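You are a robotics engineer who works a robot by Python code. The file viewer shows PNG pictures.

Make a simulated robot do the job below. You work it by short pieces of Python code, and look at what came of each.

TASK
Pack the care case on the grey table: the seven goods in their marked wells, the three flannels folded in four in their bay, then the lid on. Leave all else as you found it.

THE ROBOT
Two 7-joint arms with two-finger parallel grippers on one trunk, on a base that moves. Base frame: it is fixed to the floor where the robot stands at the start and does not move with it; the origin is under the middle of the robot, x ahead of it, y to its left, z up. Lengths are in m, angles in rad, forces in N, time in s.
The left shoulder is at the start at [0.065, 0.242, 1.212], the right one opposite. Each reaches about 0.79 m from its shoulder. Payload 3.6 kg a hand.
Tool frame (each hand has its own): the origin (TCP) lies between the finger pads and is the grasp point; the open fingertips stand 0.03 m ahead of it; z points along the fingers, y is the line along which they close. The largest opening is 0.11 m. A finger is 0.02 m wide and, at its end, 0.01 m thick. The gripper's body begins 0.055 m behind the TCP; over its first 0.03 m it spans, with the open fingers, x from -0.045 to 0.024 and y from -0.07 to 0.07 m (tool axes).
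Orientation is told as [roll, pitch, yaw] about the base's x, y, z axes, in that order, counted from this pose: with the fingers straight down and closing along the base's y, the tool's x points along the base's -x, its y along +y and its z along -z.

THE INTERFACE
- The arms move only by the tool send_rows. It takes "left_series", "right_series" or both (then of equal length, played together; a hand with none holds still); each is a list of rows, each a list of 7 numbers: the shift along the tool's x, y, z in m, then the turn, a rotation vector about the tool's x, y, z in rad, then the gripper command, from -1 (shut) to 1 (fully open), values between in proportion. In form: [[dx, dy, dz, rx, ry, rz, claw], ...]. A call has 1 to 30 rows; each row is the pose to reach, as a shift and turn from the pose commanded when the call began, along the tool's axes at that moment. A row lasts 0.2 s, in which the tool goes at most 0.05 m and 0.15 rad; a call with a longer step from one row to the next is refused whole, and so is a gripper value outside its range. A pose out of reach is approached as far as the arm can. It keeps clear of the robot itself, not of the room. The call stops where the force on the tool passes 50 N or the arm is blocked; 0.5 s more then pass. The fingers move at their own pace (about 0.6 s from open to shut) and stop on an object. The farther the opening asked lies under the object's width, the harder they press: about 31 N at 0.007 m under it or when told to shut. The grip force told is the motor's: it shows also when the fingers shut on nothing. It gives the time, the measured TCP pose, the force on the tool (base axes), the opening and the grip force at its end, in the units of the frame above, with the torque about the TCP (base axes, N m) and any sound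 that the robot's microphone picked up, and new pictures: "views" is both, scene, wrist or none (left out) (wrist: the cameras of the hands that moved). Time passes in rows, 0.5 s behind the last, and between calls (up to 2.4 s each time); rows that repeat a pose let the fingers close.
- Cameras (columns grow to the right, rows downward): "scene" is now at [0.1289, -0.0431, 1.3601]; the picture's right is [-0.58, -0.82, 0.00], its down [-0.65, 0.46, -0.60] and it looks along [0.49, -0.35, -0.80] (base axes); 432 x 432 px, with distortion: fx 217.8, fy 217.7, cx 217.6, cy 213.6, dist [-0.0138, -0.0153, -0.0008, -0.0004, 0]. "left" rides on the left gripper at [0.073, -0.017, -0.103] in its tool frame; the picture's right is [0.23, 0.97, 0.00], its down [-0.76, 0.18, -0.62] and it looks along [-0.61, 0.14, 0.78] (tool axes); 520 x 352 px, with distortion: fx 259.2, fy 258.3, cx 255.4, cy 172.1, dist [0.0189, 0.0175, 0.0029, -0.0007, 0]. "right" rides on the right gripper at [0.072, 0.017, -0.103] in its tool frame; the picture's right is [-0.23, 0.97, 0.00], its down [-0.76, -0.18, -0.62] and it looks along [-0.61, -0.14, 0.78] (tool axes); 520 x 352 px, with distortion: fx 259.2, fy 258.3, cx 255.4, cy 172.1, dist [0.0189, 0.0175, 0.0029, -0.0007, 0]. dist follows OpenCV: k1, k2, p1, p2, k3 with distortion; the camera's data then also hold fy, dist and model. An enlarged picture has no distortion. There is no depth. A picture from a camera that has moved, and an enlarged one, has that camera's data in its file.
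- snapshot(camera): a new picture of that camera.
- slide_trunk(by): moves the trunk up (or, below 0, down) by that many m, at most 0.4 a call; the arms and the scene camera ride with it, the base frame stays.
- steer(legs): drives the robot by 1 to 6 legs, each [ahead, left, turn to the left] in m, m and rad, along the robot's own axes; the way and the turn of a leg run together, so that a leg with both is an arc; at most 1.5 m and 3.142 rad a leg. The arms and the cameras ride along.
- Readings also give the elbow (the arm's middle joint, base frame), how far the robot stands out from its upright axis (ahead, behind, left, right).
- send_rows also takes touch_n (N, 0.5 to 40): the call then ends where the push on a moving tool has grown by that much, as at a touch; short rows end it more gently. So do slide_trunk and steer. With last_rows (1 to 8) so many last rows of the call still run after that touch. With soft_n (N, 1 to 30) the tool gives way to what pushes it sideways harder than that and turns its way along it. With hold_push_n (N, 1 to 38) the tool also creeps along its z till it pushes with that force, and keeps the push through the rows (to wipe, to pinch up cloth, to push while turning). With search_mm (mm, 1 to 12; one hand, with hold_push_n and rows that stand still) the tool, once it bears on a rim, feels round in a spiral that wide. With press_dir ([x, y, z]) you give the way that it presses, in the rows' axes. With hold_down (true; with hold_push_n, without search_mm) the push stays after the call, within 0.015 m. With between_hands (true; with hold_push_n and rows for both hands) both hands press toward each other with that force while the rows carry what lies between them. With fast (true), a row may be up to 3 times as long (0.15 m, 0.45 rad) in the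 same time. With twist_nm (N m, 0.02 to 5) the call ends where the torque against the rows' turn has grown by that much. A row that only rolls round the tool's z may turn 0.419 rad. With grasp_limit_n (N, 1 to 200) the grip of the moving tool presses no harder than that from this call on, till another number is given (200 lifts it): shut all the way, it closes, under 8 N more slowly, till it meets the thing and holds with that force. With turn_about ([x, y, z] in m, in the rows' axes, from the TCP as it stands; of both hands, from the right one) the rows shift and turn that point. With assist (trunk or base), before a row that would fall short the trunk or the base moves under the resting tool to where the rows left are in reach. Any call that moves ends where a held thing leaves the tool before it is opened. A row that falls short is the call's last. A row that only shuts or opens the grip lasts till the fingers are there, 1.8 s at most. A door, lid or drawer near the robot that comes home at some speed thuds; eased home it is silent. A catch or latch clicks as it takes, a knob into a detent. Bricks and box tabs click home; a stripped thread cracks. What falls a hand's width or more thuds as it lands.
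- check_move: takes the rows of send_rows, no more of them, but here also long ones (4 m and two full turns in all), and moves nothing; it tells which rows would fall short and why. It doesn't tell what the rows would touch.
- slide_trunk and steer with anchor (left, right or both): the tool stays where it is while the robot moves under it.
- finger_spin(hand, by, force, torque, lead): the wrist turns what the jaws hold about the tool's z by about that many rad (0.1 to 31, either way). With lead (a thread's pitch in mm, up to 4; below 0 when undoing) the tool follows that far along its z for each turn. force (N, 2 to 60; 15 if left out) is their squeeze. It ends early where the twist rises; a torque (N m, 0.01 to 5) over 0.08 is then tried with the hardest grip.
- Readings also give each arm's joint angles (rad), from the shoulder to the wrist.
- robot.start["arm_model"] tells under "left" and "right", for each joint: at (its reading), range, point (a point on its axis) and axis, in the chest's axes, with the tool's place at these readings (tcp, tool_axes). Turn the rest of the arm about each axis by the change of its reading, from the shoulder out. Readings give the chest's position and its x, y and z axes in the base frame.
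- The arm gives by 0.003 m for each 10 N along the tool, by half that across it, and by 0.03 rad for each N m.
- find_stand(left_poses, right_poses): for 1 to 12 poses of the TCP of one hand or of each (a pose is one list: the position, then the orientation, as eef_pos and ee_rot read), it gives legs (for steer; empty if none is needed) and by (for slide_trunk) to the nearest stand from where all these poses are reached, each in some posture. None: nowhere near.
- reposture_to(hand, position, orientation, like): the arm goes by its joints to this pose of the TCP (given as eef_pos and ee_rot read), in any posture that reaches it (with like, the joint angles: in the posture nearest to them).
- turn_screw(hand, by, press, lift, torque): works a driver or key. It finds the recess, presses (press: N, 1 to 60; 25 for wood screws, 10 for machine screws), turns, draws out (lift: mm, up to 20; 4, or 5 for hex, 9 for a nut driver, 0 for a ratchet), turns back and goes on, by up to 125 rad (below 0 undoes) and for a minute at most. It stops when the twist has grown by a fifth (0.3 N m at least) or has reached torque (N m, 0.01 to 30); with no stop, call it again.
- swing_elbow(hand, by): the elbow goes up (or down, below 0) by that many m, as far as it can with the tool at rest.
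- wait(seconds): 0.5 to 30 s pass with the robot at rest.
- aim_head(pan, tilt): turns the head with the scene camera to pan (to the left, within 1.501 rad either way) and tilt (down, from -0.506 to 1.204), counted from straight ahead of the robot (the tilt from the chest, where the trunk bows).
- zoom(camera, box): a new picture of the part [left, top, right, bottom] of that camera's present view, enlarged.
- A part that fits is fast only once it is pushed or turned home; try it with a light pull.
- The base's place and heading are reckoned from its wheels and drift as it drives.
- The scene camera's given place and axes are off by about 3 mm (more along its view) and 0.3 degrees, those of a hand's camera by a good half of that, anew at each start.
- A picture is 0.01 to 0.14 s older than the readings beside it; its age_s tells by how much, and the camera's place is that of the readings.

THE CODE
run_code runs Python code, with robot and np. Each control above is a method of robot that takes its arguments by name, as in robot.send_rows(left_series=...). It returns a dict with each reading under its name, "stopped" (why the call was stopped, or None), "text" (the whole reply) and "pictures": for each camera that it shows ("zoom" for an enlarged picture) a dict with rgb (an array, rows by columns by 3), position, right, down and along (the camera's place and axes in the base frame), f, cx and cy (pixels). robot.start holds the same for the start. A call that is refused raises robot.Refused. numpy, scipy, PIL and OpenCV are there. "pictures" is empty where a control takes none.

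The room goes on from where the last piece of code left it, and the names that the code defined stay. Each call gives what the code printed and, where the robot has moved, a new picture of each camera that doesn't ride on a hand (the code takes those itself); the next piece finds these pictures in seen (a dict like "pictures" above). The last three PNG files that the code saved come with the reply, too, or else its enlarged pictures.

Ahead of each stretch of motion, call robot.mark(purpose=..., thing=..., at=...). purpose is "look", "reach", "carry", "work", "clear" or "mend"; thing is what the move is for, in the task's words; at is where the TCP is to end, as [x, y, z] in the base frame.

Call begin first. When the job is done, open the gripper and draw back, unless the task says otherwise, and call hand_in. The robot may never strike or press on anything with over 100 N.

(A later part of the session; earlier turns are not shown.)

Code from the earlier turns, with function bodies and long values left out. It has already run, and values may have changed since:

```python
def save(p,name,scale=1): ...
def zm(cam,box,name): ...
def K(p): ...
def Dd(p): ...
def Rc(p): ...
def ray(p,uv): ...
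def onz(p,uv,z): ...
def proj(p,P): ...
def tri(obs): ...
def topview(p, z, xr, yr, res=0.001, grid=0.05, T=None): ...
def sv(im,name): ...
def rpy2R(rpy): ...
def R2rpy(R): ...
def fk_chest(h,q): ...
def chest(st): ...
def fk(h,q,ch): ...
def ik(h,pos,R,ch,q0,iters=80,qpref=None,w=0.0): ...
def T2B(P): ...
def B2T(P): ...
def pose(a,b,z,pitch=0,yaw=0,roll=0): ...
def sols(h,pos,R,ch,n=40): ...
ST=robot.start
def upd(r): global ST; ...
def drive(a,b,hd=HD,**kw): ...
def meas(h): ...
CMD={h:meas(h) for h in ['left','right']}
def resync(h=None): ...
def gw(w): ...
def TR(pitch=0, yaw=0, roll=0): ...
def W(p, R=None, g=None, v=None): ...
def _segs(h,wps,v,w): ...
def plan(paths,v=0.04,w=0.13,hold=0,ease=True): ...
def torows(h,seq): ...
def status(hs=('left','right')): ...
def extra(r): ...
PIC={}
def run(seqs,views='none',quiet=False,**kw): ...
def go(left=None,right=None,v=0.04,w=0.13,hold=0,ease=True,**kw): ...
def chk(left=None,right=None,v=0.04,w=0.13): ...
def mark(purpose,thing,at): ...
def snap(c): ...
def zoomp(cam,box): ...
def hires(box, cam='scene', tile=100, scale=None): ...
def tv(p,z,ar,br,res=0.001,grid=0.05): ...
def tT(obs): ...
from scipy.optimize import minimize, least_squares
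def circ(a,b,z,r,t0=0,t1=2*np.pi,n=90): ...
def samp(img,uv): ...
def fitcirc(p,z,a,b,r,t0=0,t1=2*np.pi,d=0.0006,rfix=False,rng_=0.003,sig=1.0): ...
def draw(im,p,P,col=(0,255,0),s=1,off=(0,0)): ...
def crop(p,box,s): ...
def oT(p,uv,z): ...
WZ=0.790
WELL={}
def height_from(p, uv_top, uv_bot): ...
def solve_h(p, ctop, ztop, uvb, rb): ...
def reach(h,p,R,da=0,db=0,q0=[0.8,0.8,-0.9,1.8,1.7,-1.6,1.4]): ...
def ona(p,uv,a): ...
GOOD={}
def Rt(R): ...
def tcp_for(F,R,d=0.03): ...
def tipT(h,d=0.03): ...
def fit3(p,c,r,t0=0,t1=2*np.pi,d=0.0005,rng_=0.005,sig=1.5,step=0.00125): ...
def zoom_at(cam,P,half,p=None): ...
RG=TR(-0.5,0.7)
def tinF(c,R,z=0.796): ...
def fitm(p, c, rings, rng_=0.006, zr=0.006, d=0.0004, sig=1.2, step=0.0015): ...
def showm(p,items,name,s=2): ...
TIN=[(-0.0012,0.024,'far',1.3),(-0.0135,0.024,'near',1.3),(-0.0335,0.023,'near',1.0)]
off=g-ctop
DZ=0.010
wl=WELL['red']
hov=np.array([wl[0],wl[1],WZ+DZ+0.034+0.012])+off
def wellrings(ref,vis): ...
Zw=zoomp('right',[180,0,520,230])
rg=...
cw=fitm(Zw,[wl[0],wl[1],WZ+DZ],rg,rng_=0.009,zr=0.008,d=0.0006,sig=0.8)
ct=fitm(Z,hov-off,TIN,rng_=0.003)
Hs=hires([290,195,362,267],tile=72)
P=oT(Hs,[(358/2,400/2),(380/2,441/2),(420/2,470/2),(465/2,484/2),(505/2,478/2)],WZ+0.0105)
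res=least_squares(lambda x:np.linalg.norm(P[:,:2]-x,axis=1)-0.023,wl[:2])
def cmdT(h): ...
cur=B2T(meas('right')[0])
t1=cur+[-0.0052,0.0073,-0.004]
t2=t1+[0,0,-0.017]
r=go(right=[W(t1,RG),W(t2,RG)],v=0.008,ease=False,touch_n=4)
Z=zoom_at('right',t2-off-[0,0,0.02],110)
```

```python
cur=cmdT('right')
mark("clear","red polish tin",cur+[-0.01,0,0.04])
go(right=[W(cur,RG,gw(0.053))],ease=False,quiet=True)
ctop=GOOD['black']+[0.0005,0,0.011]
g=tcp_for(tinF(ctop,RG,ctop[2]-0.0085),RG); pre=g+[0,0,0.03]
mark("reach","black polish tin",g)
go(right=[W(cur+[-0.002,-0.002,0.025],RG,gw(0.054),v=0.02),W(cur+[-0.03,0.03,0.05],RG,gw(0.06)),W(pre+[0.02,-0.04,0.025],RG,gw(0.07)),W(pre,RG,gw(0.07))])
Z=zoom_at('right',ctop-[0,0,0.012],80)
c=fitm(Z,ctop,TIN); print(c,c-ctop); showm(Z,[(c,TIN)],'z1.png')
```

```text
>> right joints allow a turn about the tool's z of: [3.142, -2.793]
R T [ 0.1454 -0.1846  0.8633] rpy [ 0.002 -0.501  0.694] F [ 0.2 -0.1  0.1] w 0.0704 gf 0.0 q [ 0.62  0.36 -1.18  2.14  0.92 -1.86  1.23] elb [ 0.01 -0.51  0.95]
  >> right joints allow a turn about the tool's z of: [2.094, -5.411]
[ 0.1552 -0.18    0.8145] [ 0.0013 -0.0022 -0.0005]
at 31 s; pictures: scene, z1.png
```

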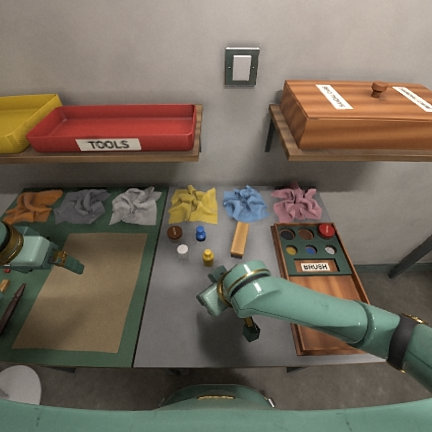

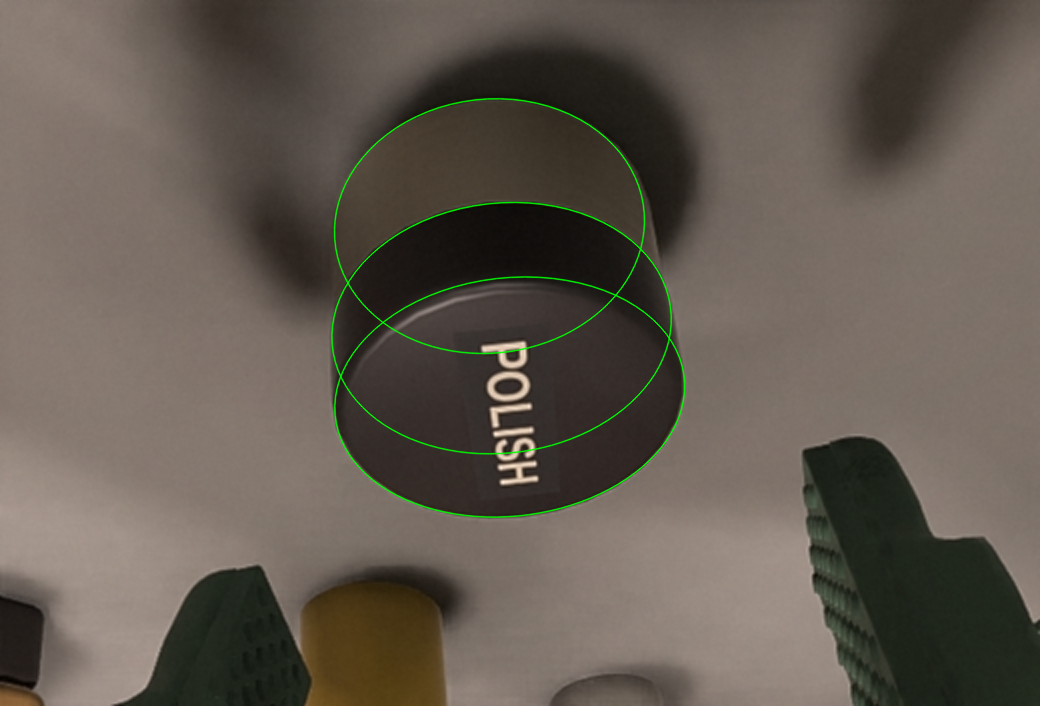

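```python
def ny(R): return Rt(R)[:,1]
def grip(h,g,R,wopen,v=0.02,**kw):
    seq=plan({h:[W(g,R,gw(wopen))]},v=v)
    seq[h].append((seq[h][-1][0],seq[h][-1][1],-1.0))
    return run(seq,**kw)
WOFF=np.array([-0.0026,0.0049,0.0112])
g=tcp_for(tinF(c+0.002*ny(RG),RG,c[2]-0.008),RG); off=g-c
mark("reach","black polish tin",g)
grip('right',g,RG,0.062)
print(ST['right_width'],ST['right_grip_force'])
wl=WELL['black']; hov=np.array([wl[0],wl[1],WZ+0.034+0.012])+WOFF+off
mark("carry","black polish tin",hov-[0,0,0.021])
go(right=[W(g+[0,-0.005,0.04],RG),W(g+[0.04,-0.08,0.058],RG),W(hov+[-0.008,0.008,0.022],RG),W(hov,RG,v=0.02)])
Z=zoom_at('right',hov-off-[0,0,0.03],110); Zw=zoomp('right',[60,0,400,230])
rg=wellrings('black',[('black','near',1.4),('yellow','far',0.9)])
ct=fitm(Z,hov-off,TIN,rng_=0.003); print('tin',ct,ct-(hov-off))
cw=fitm(Zw,np.r_[wl[:2],WZ]+WOFF,rg,rng_=0.006,zr=0.003,d=0.0006,sig=0.8); print('well',cw, cw-[wl[0],wl[1],WZ])
showm(Zw,[(cw,rg),(ct,TIN)],'z1.png')
Hs=hires([255,195,327,267],tile=72); save(Hs,'z2.png',2)
```

```text
R T [ 0.1465 -0.185   0.8334] rpy [ 0.002 -0.499  0.702] F [-0.2  0.2  0.2] w 0.0464 gf 30.9 q [ 0.59  0.38 -1.21  2.07  0.83 -1.73  1.15] elb [-0.   -0.52  0.95]
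  >> right joints allow a turn about the tool's z of: [2.094, -5.411]
0.0464 30.9
R T [ 0.3436 -0.4129  0.8658] rpy [ 0.    -0.501  0.699] F [ 0.1  0.2 -0.7] w 0.0464 gf 30.9 q [ 0.8   0.73 -0.82  1.62  1.37 -1.35  0.29] elb [ 0.02 -0.62  1.03]
  >> right joints allow a turn about the tool's z of: [2.793, -3.316]
tin [ 0.3532 -0.4084  0.8475] [ 0.0004 -0.0006  0.0003]
well [ 0.3525 -0.4099  0.8005] [-0.0029  0.0028  0.0105]
at 36 s; pictures: scene, z1.png, z2.png
```

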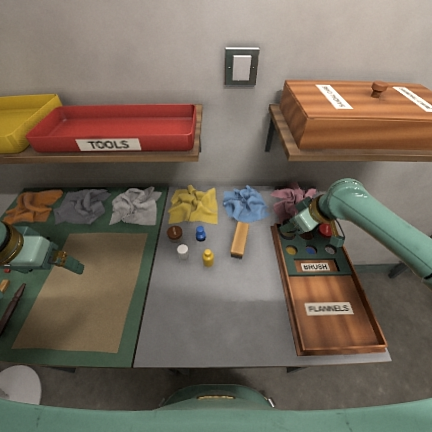

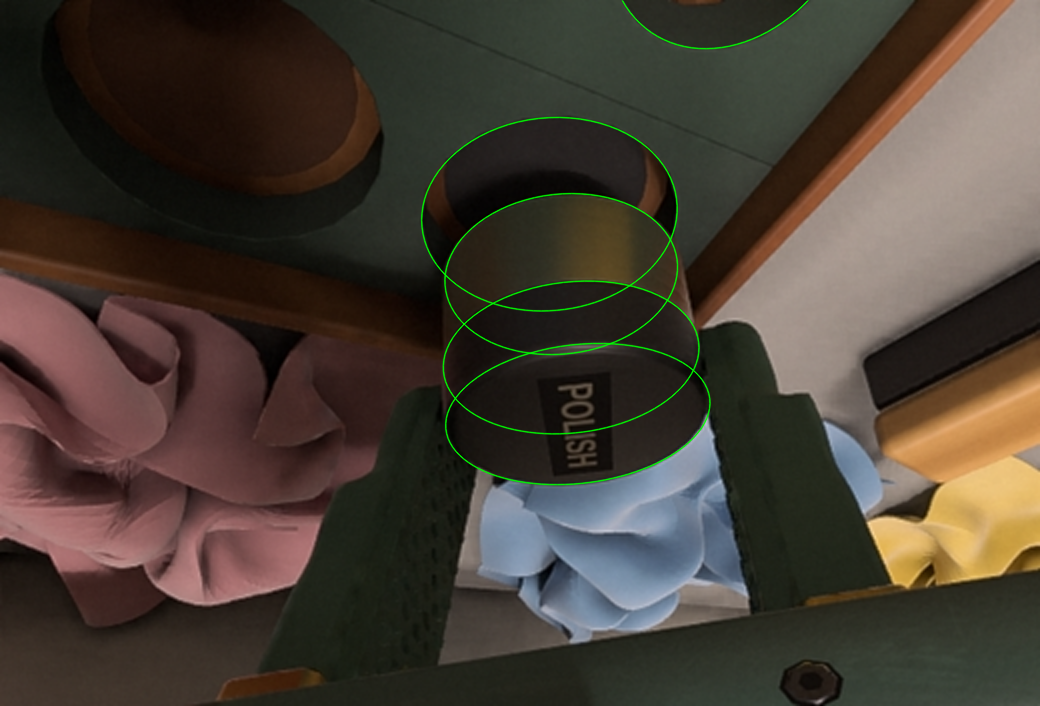

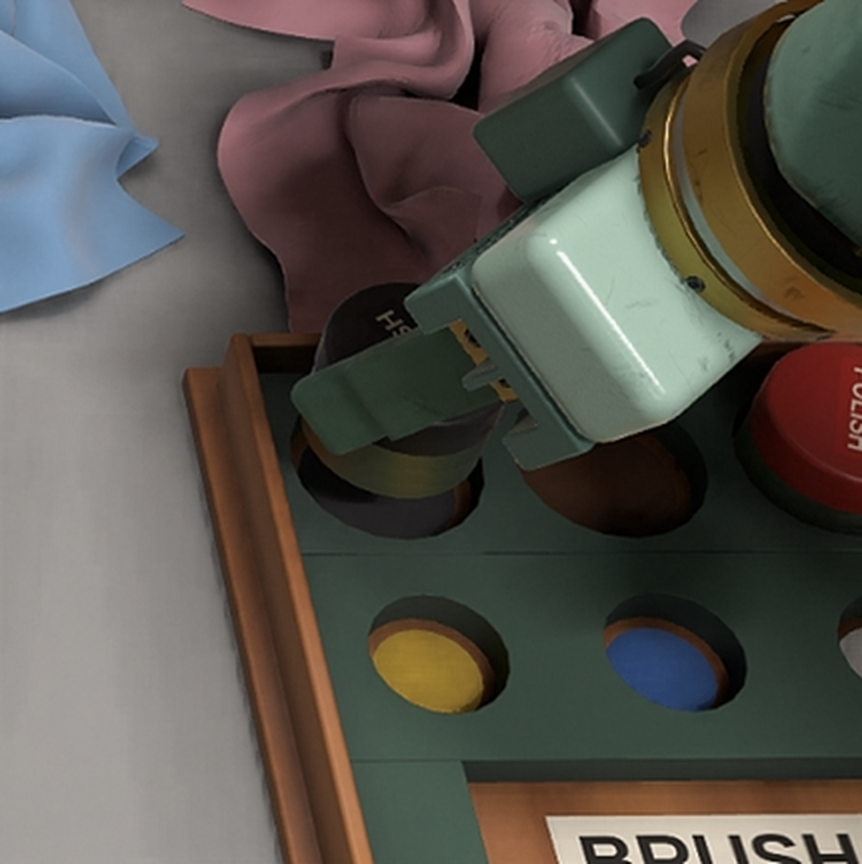

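```python
def insert(h,dxy,dz,R,touch=4):
    cur=B2T(meas(h)[0]); t1=cur+[dxy[0],dxy[1],-0.005]; t2=cur+[dxy[0],dxy[1],dz]
    r=go(**{h:[W(t1,R),W(t2,R)]},v=0.008,ease=False,touch_n=touch)
    left=B2T(meas(h)[0])[2]-t2[2]
    print('stopped',r['stopped'],'short by %.4f'%left); return left
mark("carry","black polish tin",hov-[0,0,0.023])
left=insert('right',(cw-ct)[:2],-0.023,RG)
if left<0.005:
    cur=cmdT('right')
    mark("clear","black polish tin",cur+[-0.01,0,0.04])
    go(right=[W(cur,RG,gw(0.053))],ease=False,quiet=True)
    ctop=GOOD['brown']+[0.001,-0.002,0.011]
    g=tcp_for(tinF(ctop,RG,ctop[2]-0.008),RG); pre=g+[0,0,0.025]
    mark("reach","brown polish tin",g)
    go(right=[W(cur+[-0.002,-0.002,0.025],RG,gw(0.054),v=0.02),W(cur+[-0.03,0.04,0.055],RG,gw(0.06)),W(pre+[-0.02,-0.04,0.04],RG,gw(0.07)),W(pre,RG,gw(0.07))])
    Z=zoom_at('right',ctop-[0,0,0.012],80)
    c=fitm(Z,ctop,TIN); print(c,c-ctop); showm(Z,[(c,TIN)],'z1.png'); save(PIC['right'],'r.png',2)
```

```text
R T [ 0.3414 -0.4144  0.8436] rpy [ 0.    -0.501  0.699] F [-0.1 -0.1 -0.2] w 0.0464 gf 30.4 q [ 0.76  0.71 -0.83  1.58  1.34 -1.29  0.24] elb [ 0.02 -0.62  1.02]
  >> right joints allow a turn about the tool's z of: [2.793, -3.316]
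stopped None short by 0.0008
  >> right joints allow a turn about the tool's z of: [2.793, -3.316]
R T [ 0.3456 -0.0554  0.8601] rpy [ 0.002 -0.499  0.698] F [-0.1 -0.3  0.2] w 0.0704 gf 0.1 q [ 1.04 -0.18 -1.12  0.99  0.96 -1.34  0.71] elb [ 0.1  -0.35  1.04]
  >> right joints allow a turn about the tool's z of: [2.094, -3.84]
[ 0.3508 -0.05    0.8138] [-0.0034 -0.0007 -0.0012]
at 41 s; pictures: scene, z1.png, r.png
```

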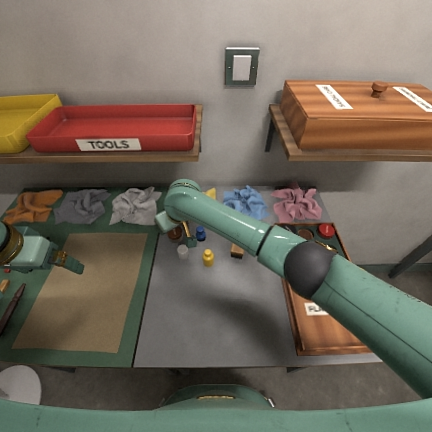

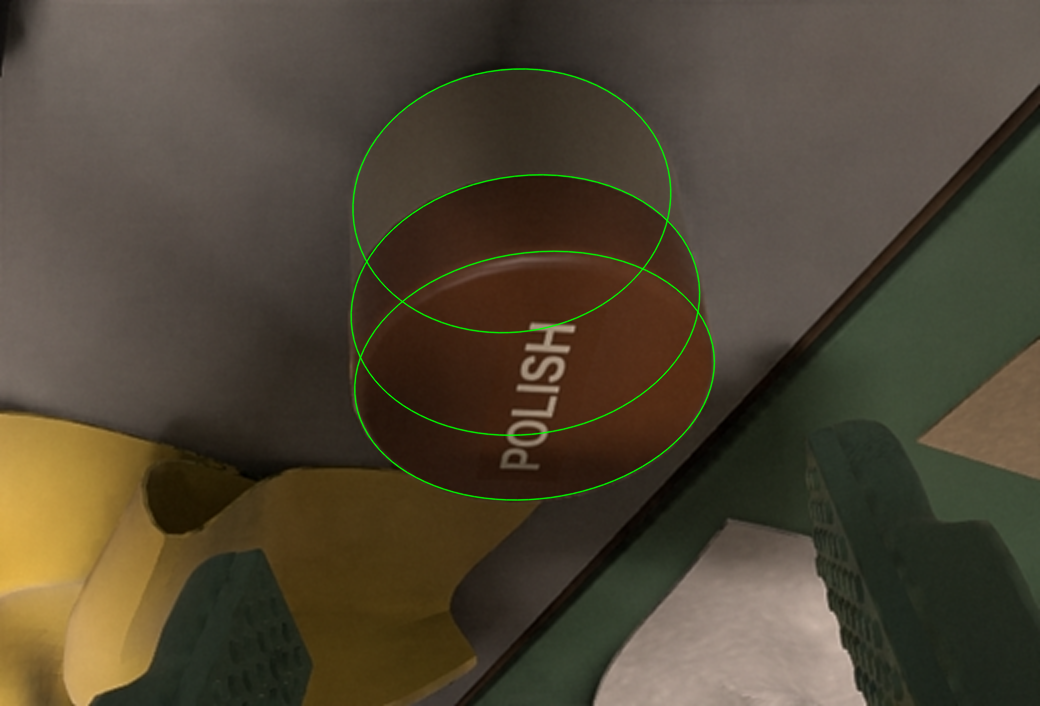

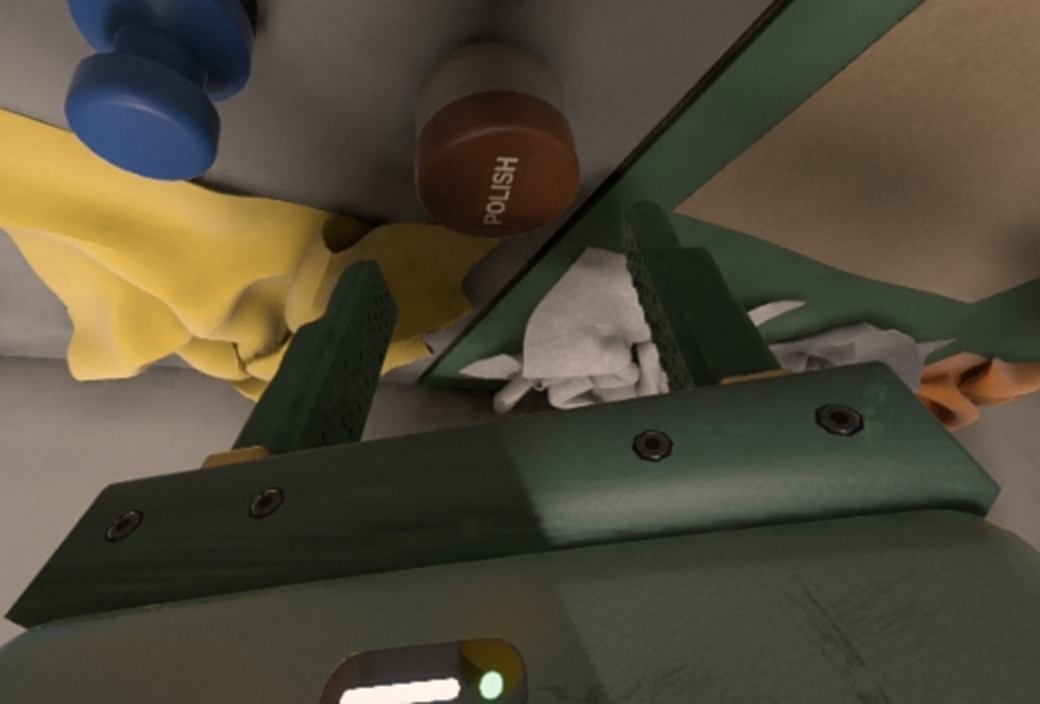

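```python
g=tcp_for(tinF(c+0.002*ny(RG),RG,c[2]-0.008),RG); off=g-c
mark("reach","brown polish tin",g)
grip('right',g,RG,0.062)
WOFF=np.array([-0.0028,0.0038,0.0108])
wl=WELL['brown']; hov=np.array([wl[0],wl[1],WZ+0.034+0.012])+WOFF+off
mark("carry","brown polish tin",hov-[0,0,0.023])
go(right=[W(g+[-0.008,0,0.045],RG),W(g+[-0.025,-0.035,0.075],RG),W(g+[-0.035,-0.15,0.075],RG),W(hov+[-0.025,0.03,0.035],RG),W(hov+[0,0,0.016],RG,v=0.03),W(hov,RG,v=0.02)])
Z=zoom_at('right',hov-off-[0,0,0.03],110); Zw=zoomp('right',[130,0,470,230])
rg=wellrings('brown',[('brown','near',1.4),('yellow','all',0),('blue','far',0.9)])
ct=fitm(Z,hov-off,TIN,rng_=0.003); print('tin',ct,ct-(hov-off))
cw=fitm(Zw,np.r_[wl[:2],WZ]+WOFF,rg,rng_=0.006,zr=0.003,d=0.0006,sig=0.8); print('well',cw, cw-[wl[0],wl[1],WZ])
showm(Zw,[(cw,rg),(ct,TIN)],'z1.png')
```

```text
R T [ 0.3412 -0.0541  0.8338] rpy [ 0.001 -0.498  0.698] F [-0.7 -0.4  2. ] w 0.0464 gf 30.8 q [ 1.02 -0.2  -1.14  0.92  0.92 -1.26  0.67] elb [ 0.1  -0.34  1.03]
  >> right joints allow a turn about the tool's z of: [2.094, -3.84]
R T [ 0.3434 -0.4745  0.8655] rpy [-0.002 -0.501  0.701] F [-0.2 -0.  -0.4] w 0.0464 gf 30.6 q [ 0.76  0.83 -0.74  1.57  1.48 -1.31  0.12] elb [ 0.01 -0.64  1.04]
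  >> right joints allow a turn about the tool's z of: [2.793, -3.142]
tin [ 0.3525 -0.47    0.8463] [-0.0005 -0.0001 -0.0005]
well [ 0.3535 -0.4694  0.8006] [-0.0023  0.0043  0.0106]
at 46 s; pictures: scene, z1.png
```

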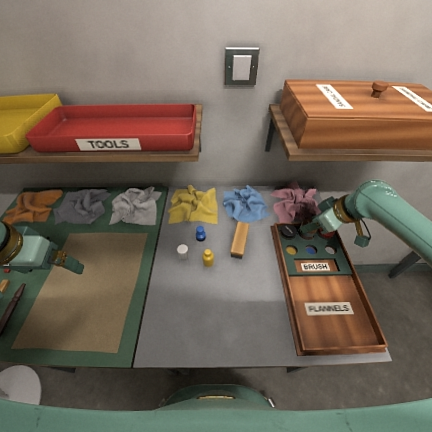

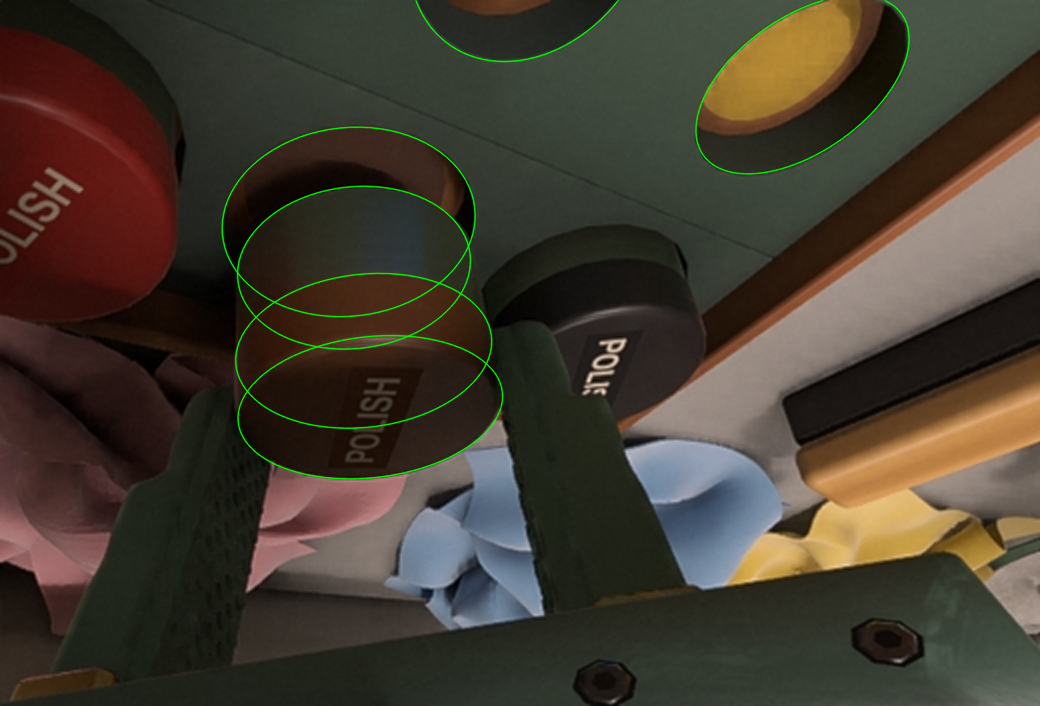

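```python
mark("carry","brown polish tin",hov-[0,0,0.022])
left=insert('right',(cw-ct)[:2],-0.022,RG)
if left<0.005:
    cur=cmdT('right')
    mark("clear","brown polish tin",cur+[-0.01,0,0.04])
    go(right=[W(cur,RG,gw(0.053))],ease=False,quiet=True)
    RB=TR(-0.3,-0.247); btop=np.array([0.330,-0.257,0.813])
    g=tcp_for(btop-[0,0,0.012],RB); pre=g+[0,0,0.035]
    mark("reach","brush",g)
    go(right=[W(cur+[-0.002,-0.002,0.025],RG,gw(0.054),v=0.02),W(cur+[-0.025,0.05,0.045],TR(-0.45,0.5),gw(0.06)),W(pre,RB,gw(0.062))])
    Z=zoom_at('right',btop-[0.015,0,0.012],130); save(Z,'z1.png',2)
    sv(tv(Z,0.812,(0.24,0.42),(-0.32,-0.19),0.0002,0.01),'t.png')
```

```text
R T [ 0.3437 -0.4738  0.8438] rpy [ 0.    -0.501  0.699] F [ 0.1 -0.1 -0.5] w 0.0464 gf 30.5 q [ 0.74  0.8  -0.75  1.52  1.44 -1.26  0.07] elb [ 0.   -0.64  1.03]
  >> right joints allow a turn about the tool's z of: [2.967, -2.967]
stopped None short by 0.0003
  >> right joints allow a turn about the tool's z of: [2.967, -2.967]
R T [ 0.3206 -0.2549  0.8661] rpy [-0.002 -0.298 -0.245] F [-3.5 -0.2 -1.3] w 0.0602 gf 0.0 q [ 0.93  0.2  -1.    1.5   1.19 -2.08  1.88] elb [ 0.09 -0.47  1.01]
  >> right joints allow a turn about the tool's z of: [1.571, -4.887]
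at 50 s; pictures: scene, z1.png, t.png
```

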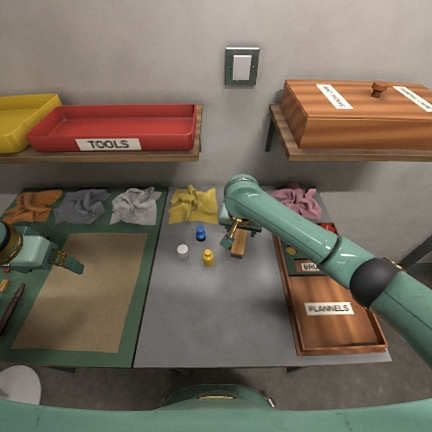

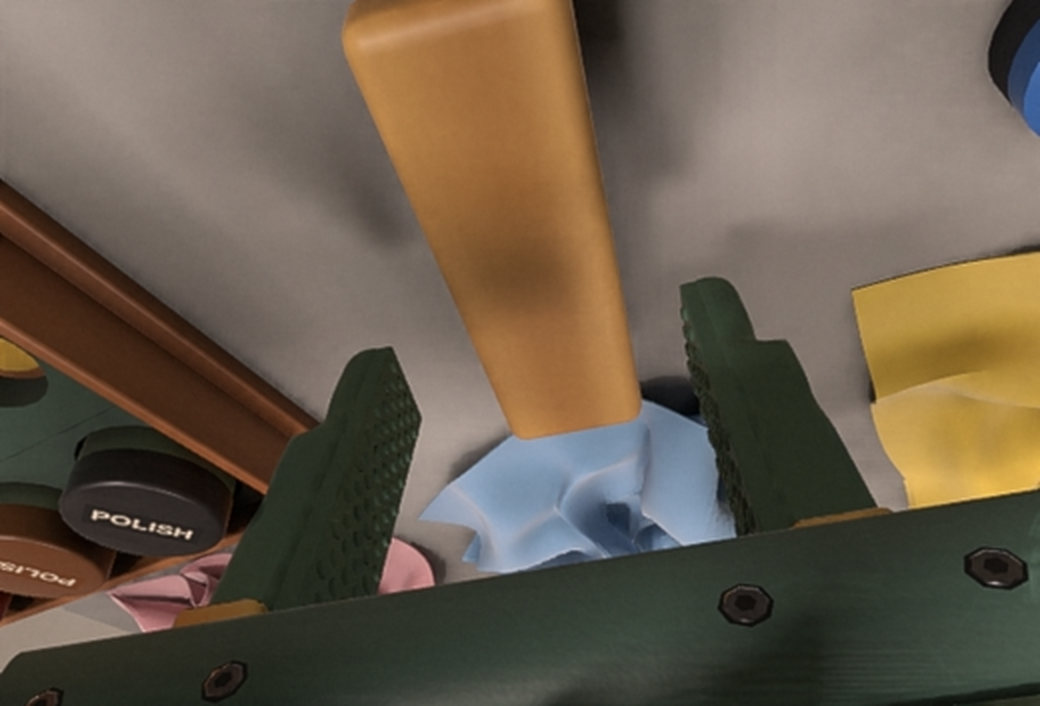

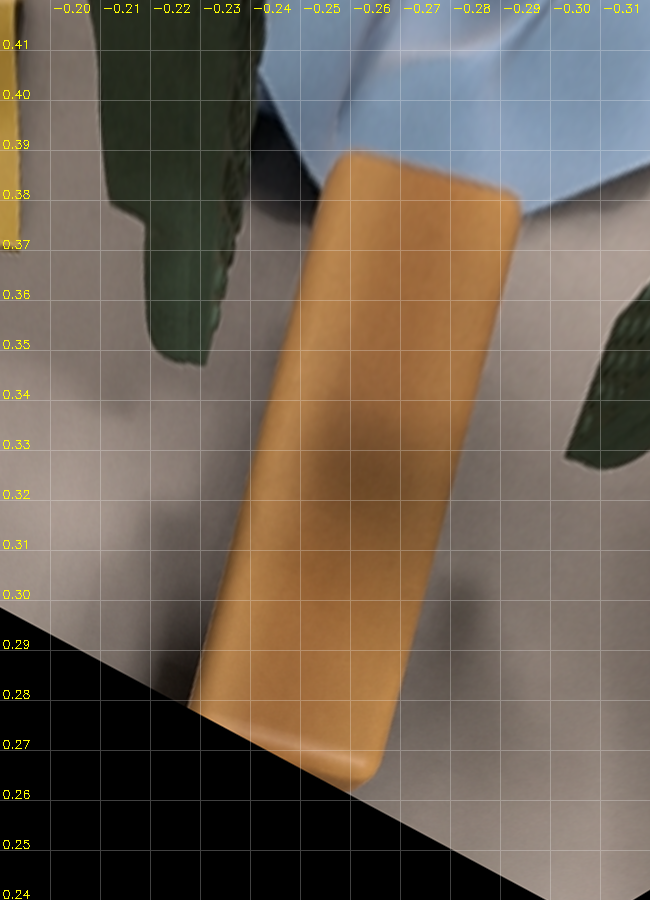

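```python
c=np.array([0.3278,-0.261,0.8125])
g=tcp_for(c+0.002*ny(RB)-[0,0,0.0115],RB)
mark("reach","brush",g)
grip('right',g,RB,0.054)
offt=Rt(RB).T@(g-c)
RB2=TR(-0.3,np.pi/2+0.0098-0.002)
cb=np.array([0.2416,-0.4747,WZ+0.032+0.014])+WOFF
hov=cb+Rt(RB2)@offt
mark("carry","brush",hov-[0,0,0.025])
go(right=[W(g+[-0.008,0,0.04],RB),W(g+[-0.04,-0.05,0.062],TR(-0.3,0.2)),W(hov+[0,0.02,0.025],TR(-0.3,1.45)),W(hov,RB2,v=0.02)],w=0.135)
Z=snap('right'); save(Z,'z1.png',2)
Hs=hires([275,230,347,302],tile=72); save(Hs,'z2.png',2)
```

```text
R T [ 0.3187 -0.2566  0.8313] rpy [ 0.    -0.298 -0.245] F [-4.3 -0.3  0.5] w 0.039 gf 30.4 q [ 0.89  0.2  -1.03  1.44  1.09 -1.94  1.8 ] elb [ 0.08 -0.47  1.  ]
  >> right joints allow a turn about the tool's z of: [1.745, -4.887]
R T [ 0.2353 -0.4797  0.8643] rpy [ 0.    -0.3    1.581] F [1.4 1.  0.9] w 0.039 gf 31.1 q [ 0.66  0.92 -0.68  1.75  1.83 -1.77 -0.49] elb [-0.02 -0.67  1.05]
  >> right joints allow a turn about the tool's z of: [3.491, -2.618]
at 56 s; pictures: scene, z1.png, z2.png
```

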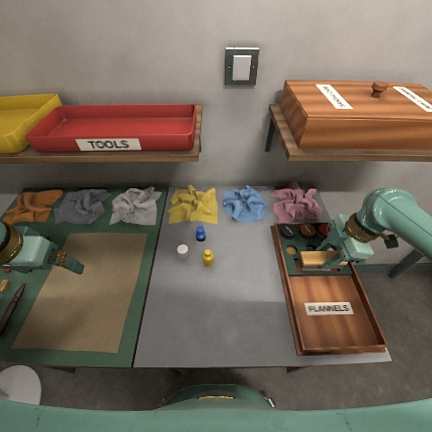

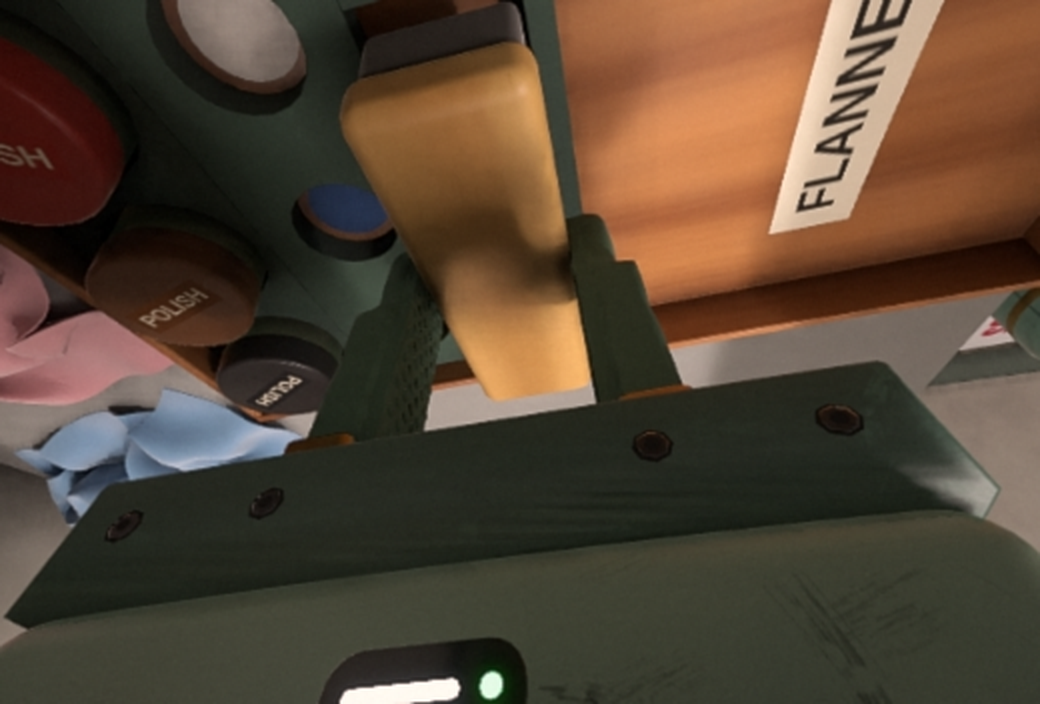

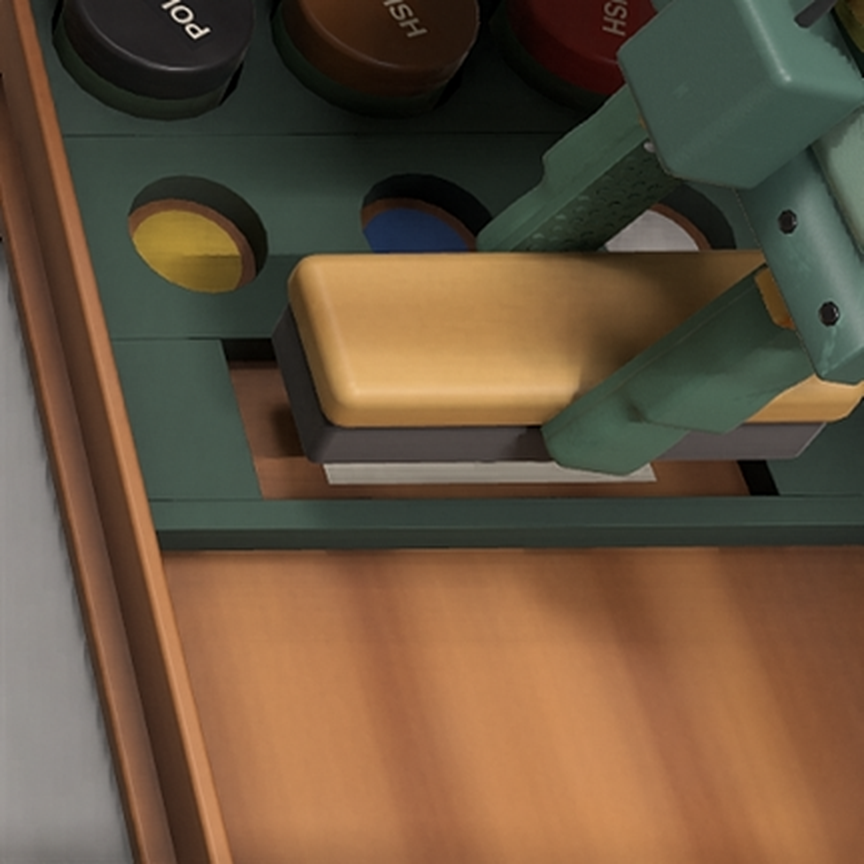

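```python
for h in (0.011,0.014,0.017):
    P=oT(Hs,[(307/2,462/2),(800/2,458/2),(272/2,337/2)],WZ+h); print(h,P[:,:2].ravel(),'centre',(P[1]+P[2])[:2]/2)
Pw=oT(Hs,[(261/2,497/2),(779/2,494/2),(221/2,339/2)],WZ); print(Pw[:,:2].ravel(),(Pw[1]+Pw[2])[:2]/2)
Zw=zoomp('right',[40,0,320,190])
rg=wellrings('white',[('white','far',2.0),('blue','all',0)])
cw=fitm(Zw,np.r_[WELL['white'][:2],WZ]+WOFF,rg,rng_=0.006,zr=0.003,d=0.0006,sig=0.8); wo=cw-np.r_[WELL['white'][:2],WZ]; print('well off',wo)
showm(Zw,[(cw,rg)],'z1.png')
print('held centre expected',B2T(meas('right')[0])-Rt(meas('right')[1])@offt,'well centre',np.r_[(Pw[1]+Pw[2])[:2]/2,WZ]+wo)
sv(tv(snap('right'),cb[2],(0.20,0.29),(-0.55,-0.39),0.0002,0.01),'t.png')
```

```text
0.011 [ 0.2238 -0.4208  0.225  -0.5392  0.2575 -0.4206] centre [ 0.2412 -0.4799]
0.014 [ 0.2223 -0.4195  0.2234 -0.5373  0.2558 -0.4194] centre [ 0.2396 -0.4783]
0.017 [ 0.2207 -0.4183  0.2219 -0.5354  0.2541 -0.4181] centre [ 0.238  -0.4767]
[ 0.2202 -0.4119  0.2211 -0.5374  0.2632 -0.4122] [ 0.2422 -0.4748]
well off [-0.0026  0.0081  0.009 ]
held centre expected [ 0.2372 -0.4708  0.8471] well centre [ 0.2396 -0.4666  0.799 ]
at 56 s; pictures: z1.png, t.png
```

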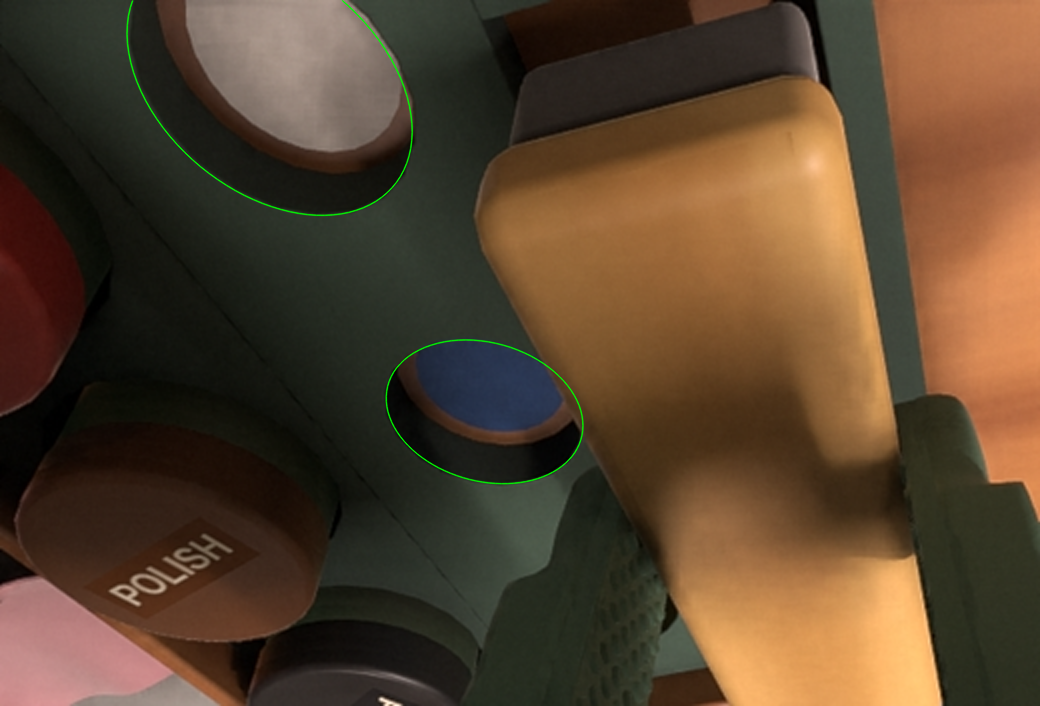

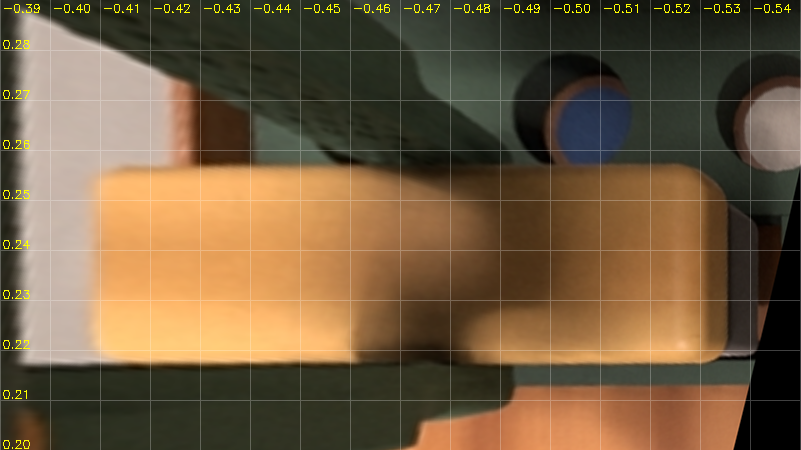

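```python
mark("carry","brush",hov-[0,0,0.027])
left=insert('right',(0.003,0.003),-0.0265,RB2)
if left<0.005:
    cur=cmdT('right')
    mark("clear","brush",cur+[0,0,0.04])
    go(right=[W(cur,RB2,gw(0.048))],ease=False,quiet=True)
    ZH=0.7805
    cy=np.r_[GOOD['yellow'][:2]+[-0.001,-0.002],ZH]
    g=tcp_for(tinF(cy,RG,ZH+0.03),RG); pre=g+[0,0,0.04]
    mark("reach","yellow bottle",g)
    go(right=[W(cur+[0,-0.002,0.025],RB2,gw(0.05),v=0.02),W(cur+[0,0.05,0.045],TR(-0.35,1.35),gw(0.055)),W(pre+[-0.005,-0.04,0.008],TR(-0.48,0.8),gw(0.056)),W(pre,RG,gw(0.056))])
    Z=zoom_at('right',cy+[0,0,0.03],90); save(Z,'z1.png',2)
```

```text
R T [ 0.238  -0.4765  0.8404] rpy [-0.    -0.3    1.579] F [ 0.1 -0.1 -0.7] w 0.039 gf 30.3 q [ 0.61  0.87 -0.66  1.7   1.76 -1.75 -0.54] elb [-0.03 -0.65  1.03]
  >> right joints allow a turn about the tool's z of: [3.491, -2.443]
  >> stopped in row 4 (right hand): the force on the tool changed by as much as was asked; the commanded pose now lies on the row's line, as far along as the tool got
stopped stopped in row 4 (right hand): the force on the tool changed by as much as was asked; the commanded pose now lies on the row's line, as far along as the tool got short by 0.0026
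  >> right joints allow a turn about the tool's z of: [3.491, -2.443]
R T [ 0.2537 -0.1668  0.8769] rpy [-0.004 -0.501  0.701] F [-1.7 -1.1 -1.8] w 0.0566 gf 0.0 q [ 0.73  0.2  -0.98  1.79  1.   -1.77  0.93] elb [ 0.04 -0.47  0.96]
  >> right joints allow a turn about the tool's z of: [1.745, -4.887]
at 62 s; pictures: scene, z1.png
```

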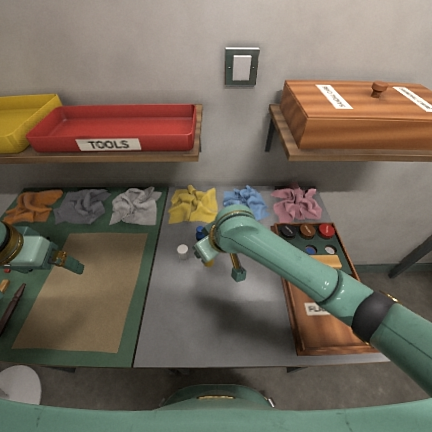

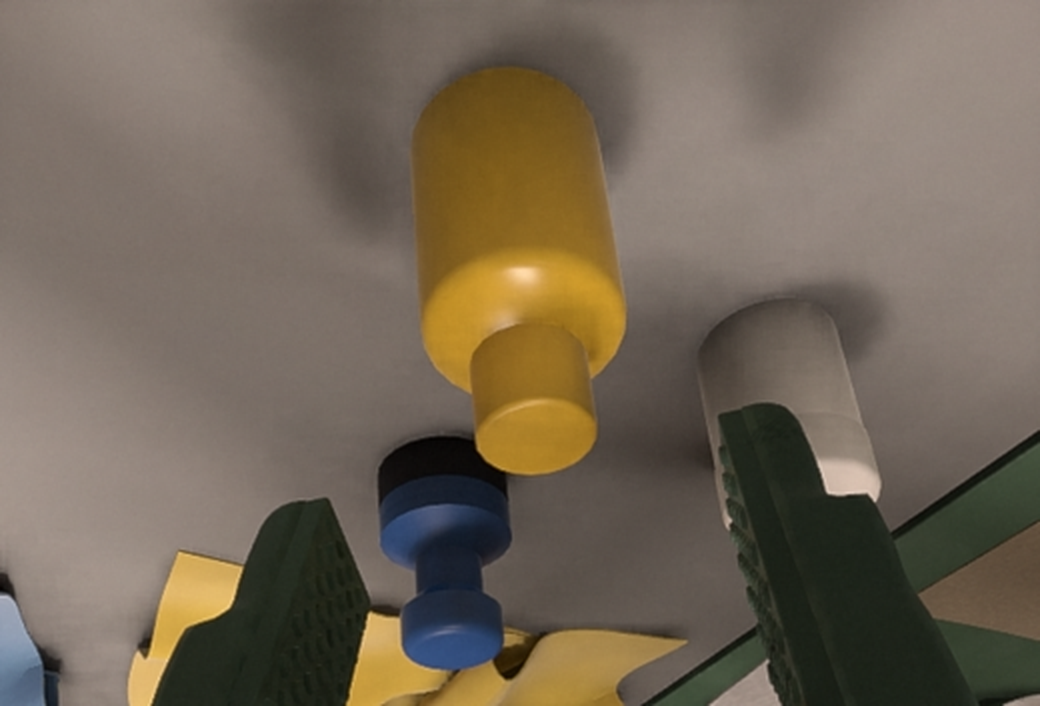

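```python
def fit_tb(p,cb,rb,rt,h,hwb=1.3):
    b=fitm(p,cb,[(0,rb,'near',hwb)],rng_=0.005,zr=0.002)
    o=B2T(p['position']); b2=o+(b-o)*(cb[2]-o[2])/(b[2]-o[2])
    t=fitm(p,b2+[0,0,h],[(0,rt,'far',1.6)],rng_=0.005,zr=0.002)
    d=t-o; s=((b2-o)[:2]@d[:2])/(d[:2]@d[:2]); t2=o+s*d
    print('bottom free',b,'on table',b2,'top free',t,'top over bottom',t2,'h',t2[2]-b2[2],'rb',rb*np.linalg.norm(b2-o)/np.linalg.norm(b-o),'rt',rt*s)
    return b2,t2
b,t=fit_tb(Z,cy+[0,0,0.0005],0.0158,0.009,0.059)
YEL=[(0.0005,0.0158,'near',1.3),(t[2]-ZH,0.009,'far',1.6)]
c=fitm(Z,b-[0,0,0.0005],YEL,rng_=0.003); print(c,c-cy)
showm(Z,[(c,YEL+[(0.038,0.016)])],'z1.png')
```

```text
bottom free [ 0.259  -0.1611  0.7842] on table [ 0.2612 -0.1597  0.781 ] top free [ 0.2609 -0.1605  0.8408] top over bottom [ 0.2615 -0.1602  0.8403] h 0.05925713370062147 rb 0.01613516803049834 rt 0.009048897915720529
[ 0.2607 -0.1605  0.7811] [-0.0002 -0.0008  0.0006]
at 62 s; pictures: z1.png
```

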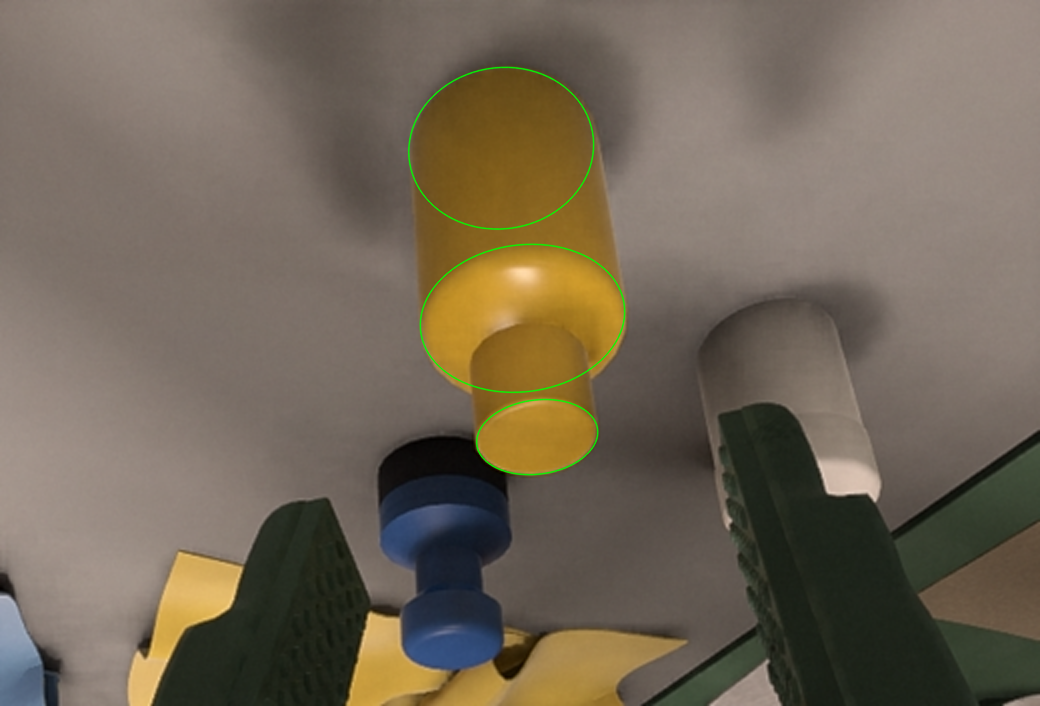

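```python
g=tcp_for(tinF(c+0.002*ny(RG),RG,c[2]+0.029),RG); off=g-c
mark("reach","yellow bottle",g)
grip('right',g,RG,0.048)
WOFF=np.array([-0.0026,0.0032,0.0105])
wl=WELL['yellow']; hov=np.array([wl[0],wl[1],WZ+0.012])+WOFF+off
mark("carry","yellow bottle",hov-[0,0,0.023])
go(right=[W(g+[0.003,-0.015,0.035],RG),W(g+[0.015,-0.10,0.055],RG),W(hov+[0,0.012,0.022],RG),W(hov,RG,v=0.02)])
Z=zoom_at('right',hov-off+[0,0,0.02],110); Zw=zoomp('right',[60,0,400,230])
ct=fitm(Z,hov-off,YEL,rng_=0.003); print('obj',ct,ct-(hov-off))
rg=wellrings('yellow',[('yellow','near',1.5)])
cw=fitm(Zw,np.r_[wl[:2],WZ]+WOFF,rg,rng_=0.005,zr=0.002,d=0.0005,sig=0.8); print('well',cw, cw-[wl[0],wl[1],WZ])
showm(Zw,[(cw,rg),(ct,YEL)],'z1.png')
Hs=hires([260,210,332,282],tile=72); save(Hs,'z2.png',2)
```

```text
R T [ 0.2516 -0.1656  0.836 ] rpy [ 0.007 -0.501  0.696] F [-1.8 -1.1 -1.7] w 0.0301 gf 30.5 q [ 0.68  0.21 -1.02  1.71  0.9  -1.61  0.86] elb [ 0.03 -0.47  0.95]
  >> right joints allow a turn about the tool's z of: [1.745, -4.887]
R T [ 0.2824 -0.415   0.868 ] rpy [-0.    -0.503  0.701] F [-1.5 -1.2 -2.2] w 0.0301 gf 31.0 q [ 0.57  0.79 -0.65  1.88  1.32 -1.44  0.39] elb [-0.03 -0.64  1.01]
  >> right joints allow a turn about the tool's z of: [2.967, -3.491]
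obj [ 0.2918 -0.4103  0.8136] [ 0.0003 -0.0003  0.0011]
well [ 0.2928 -0.4107  0.8003] [-0.0014  0.0025  0.0103]
at 67 s; pictures: scene, z1.png, z2.png
```

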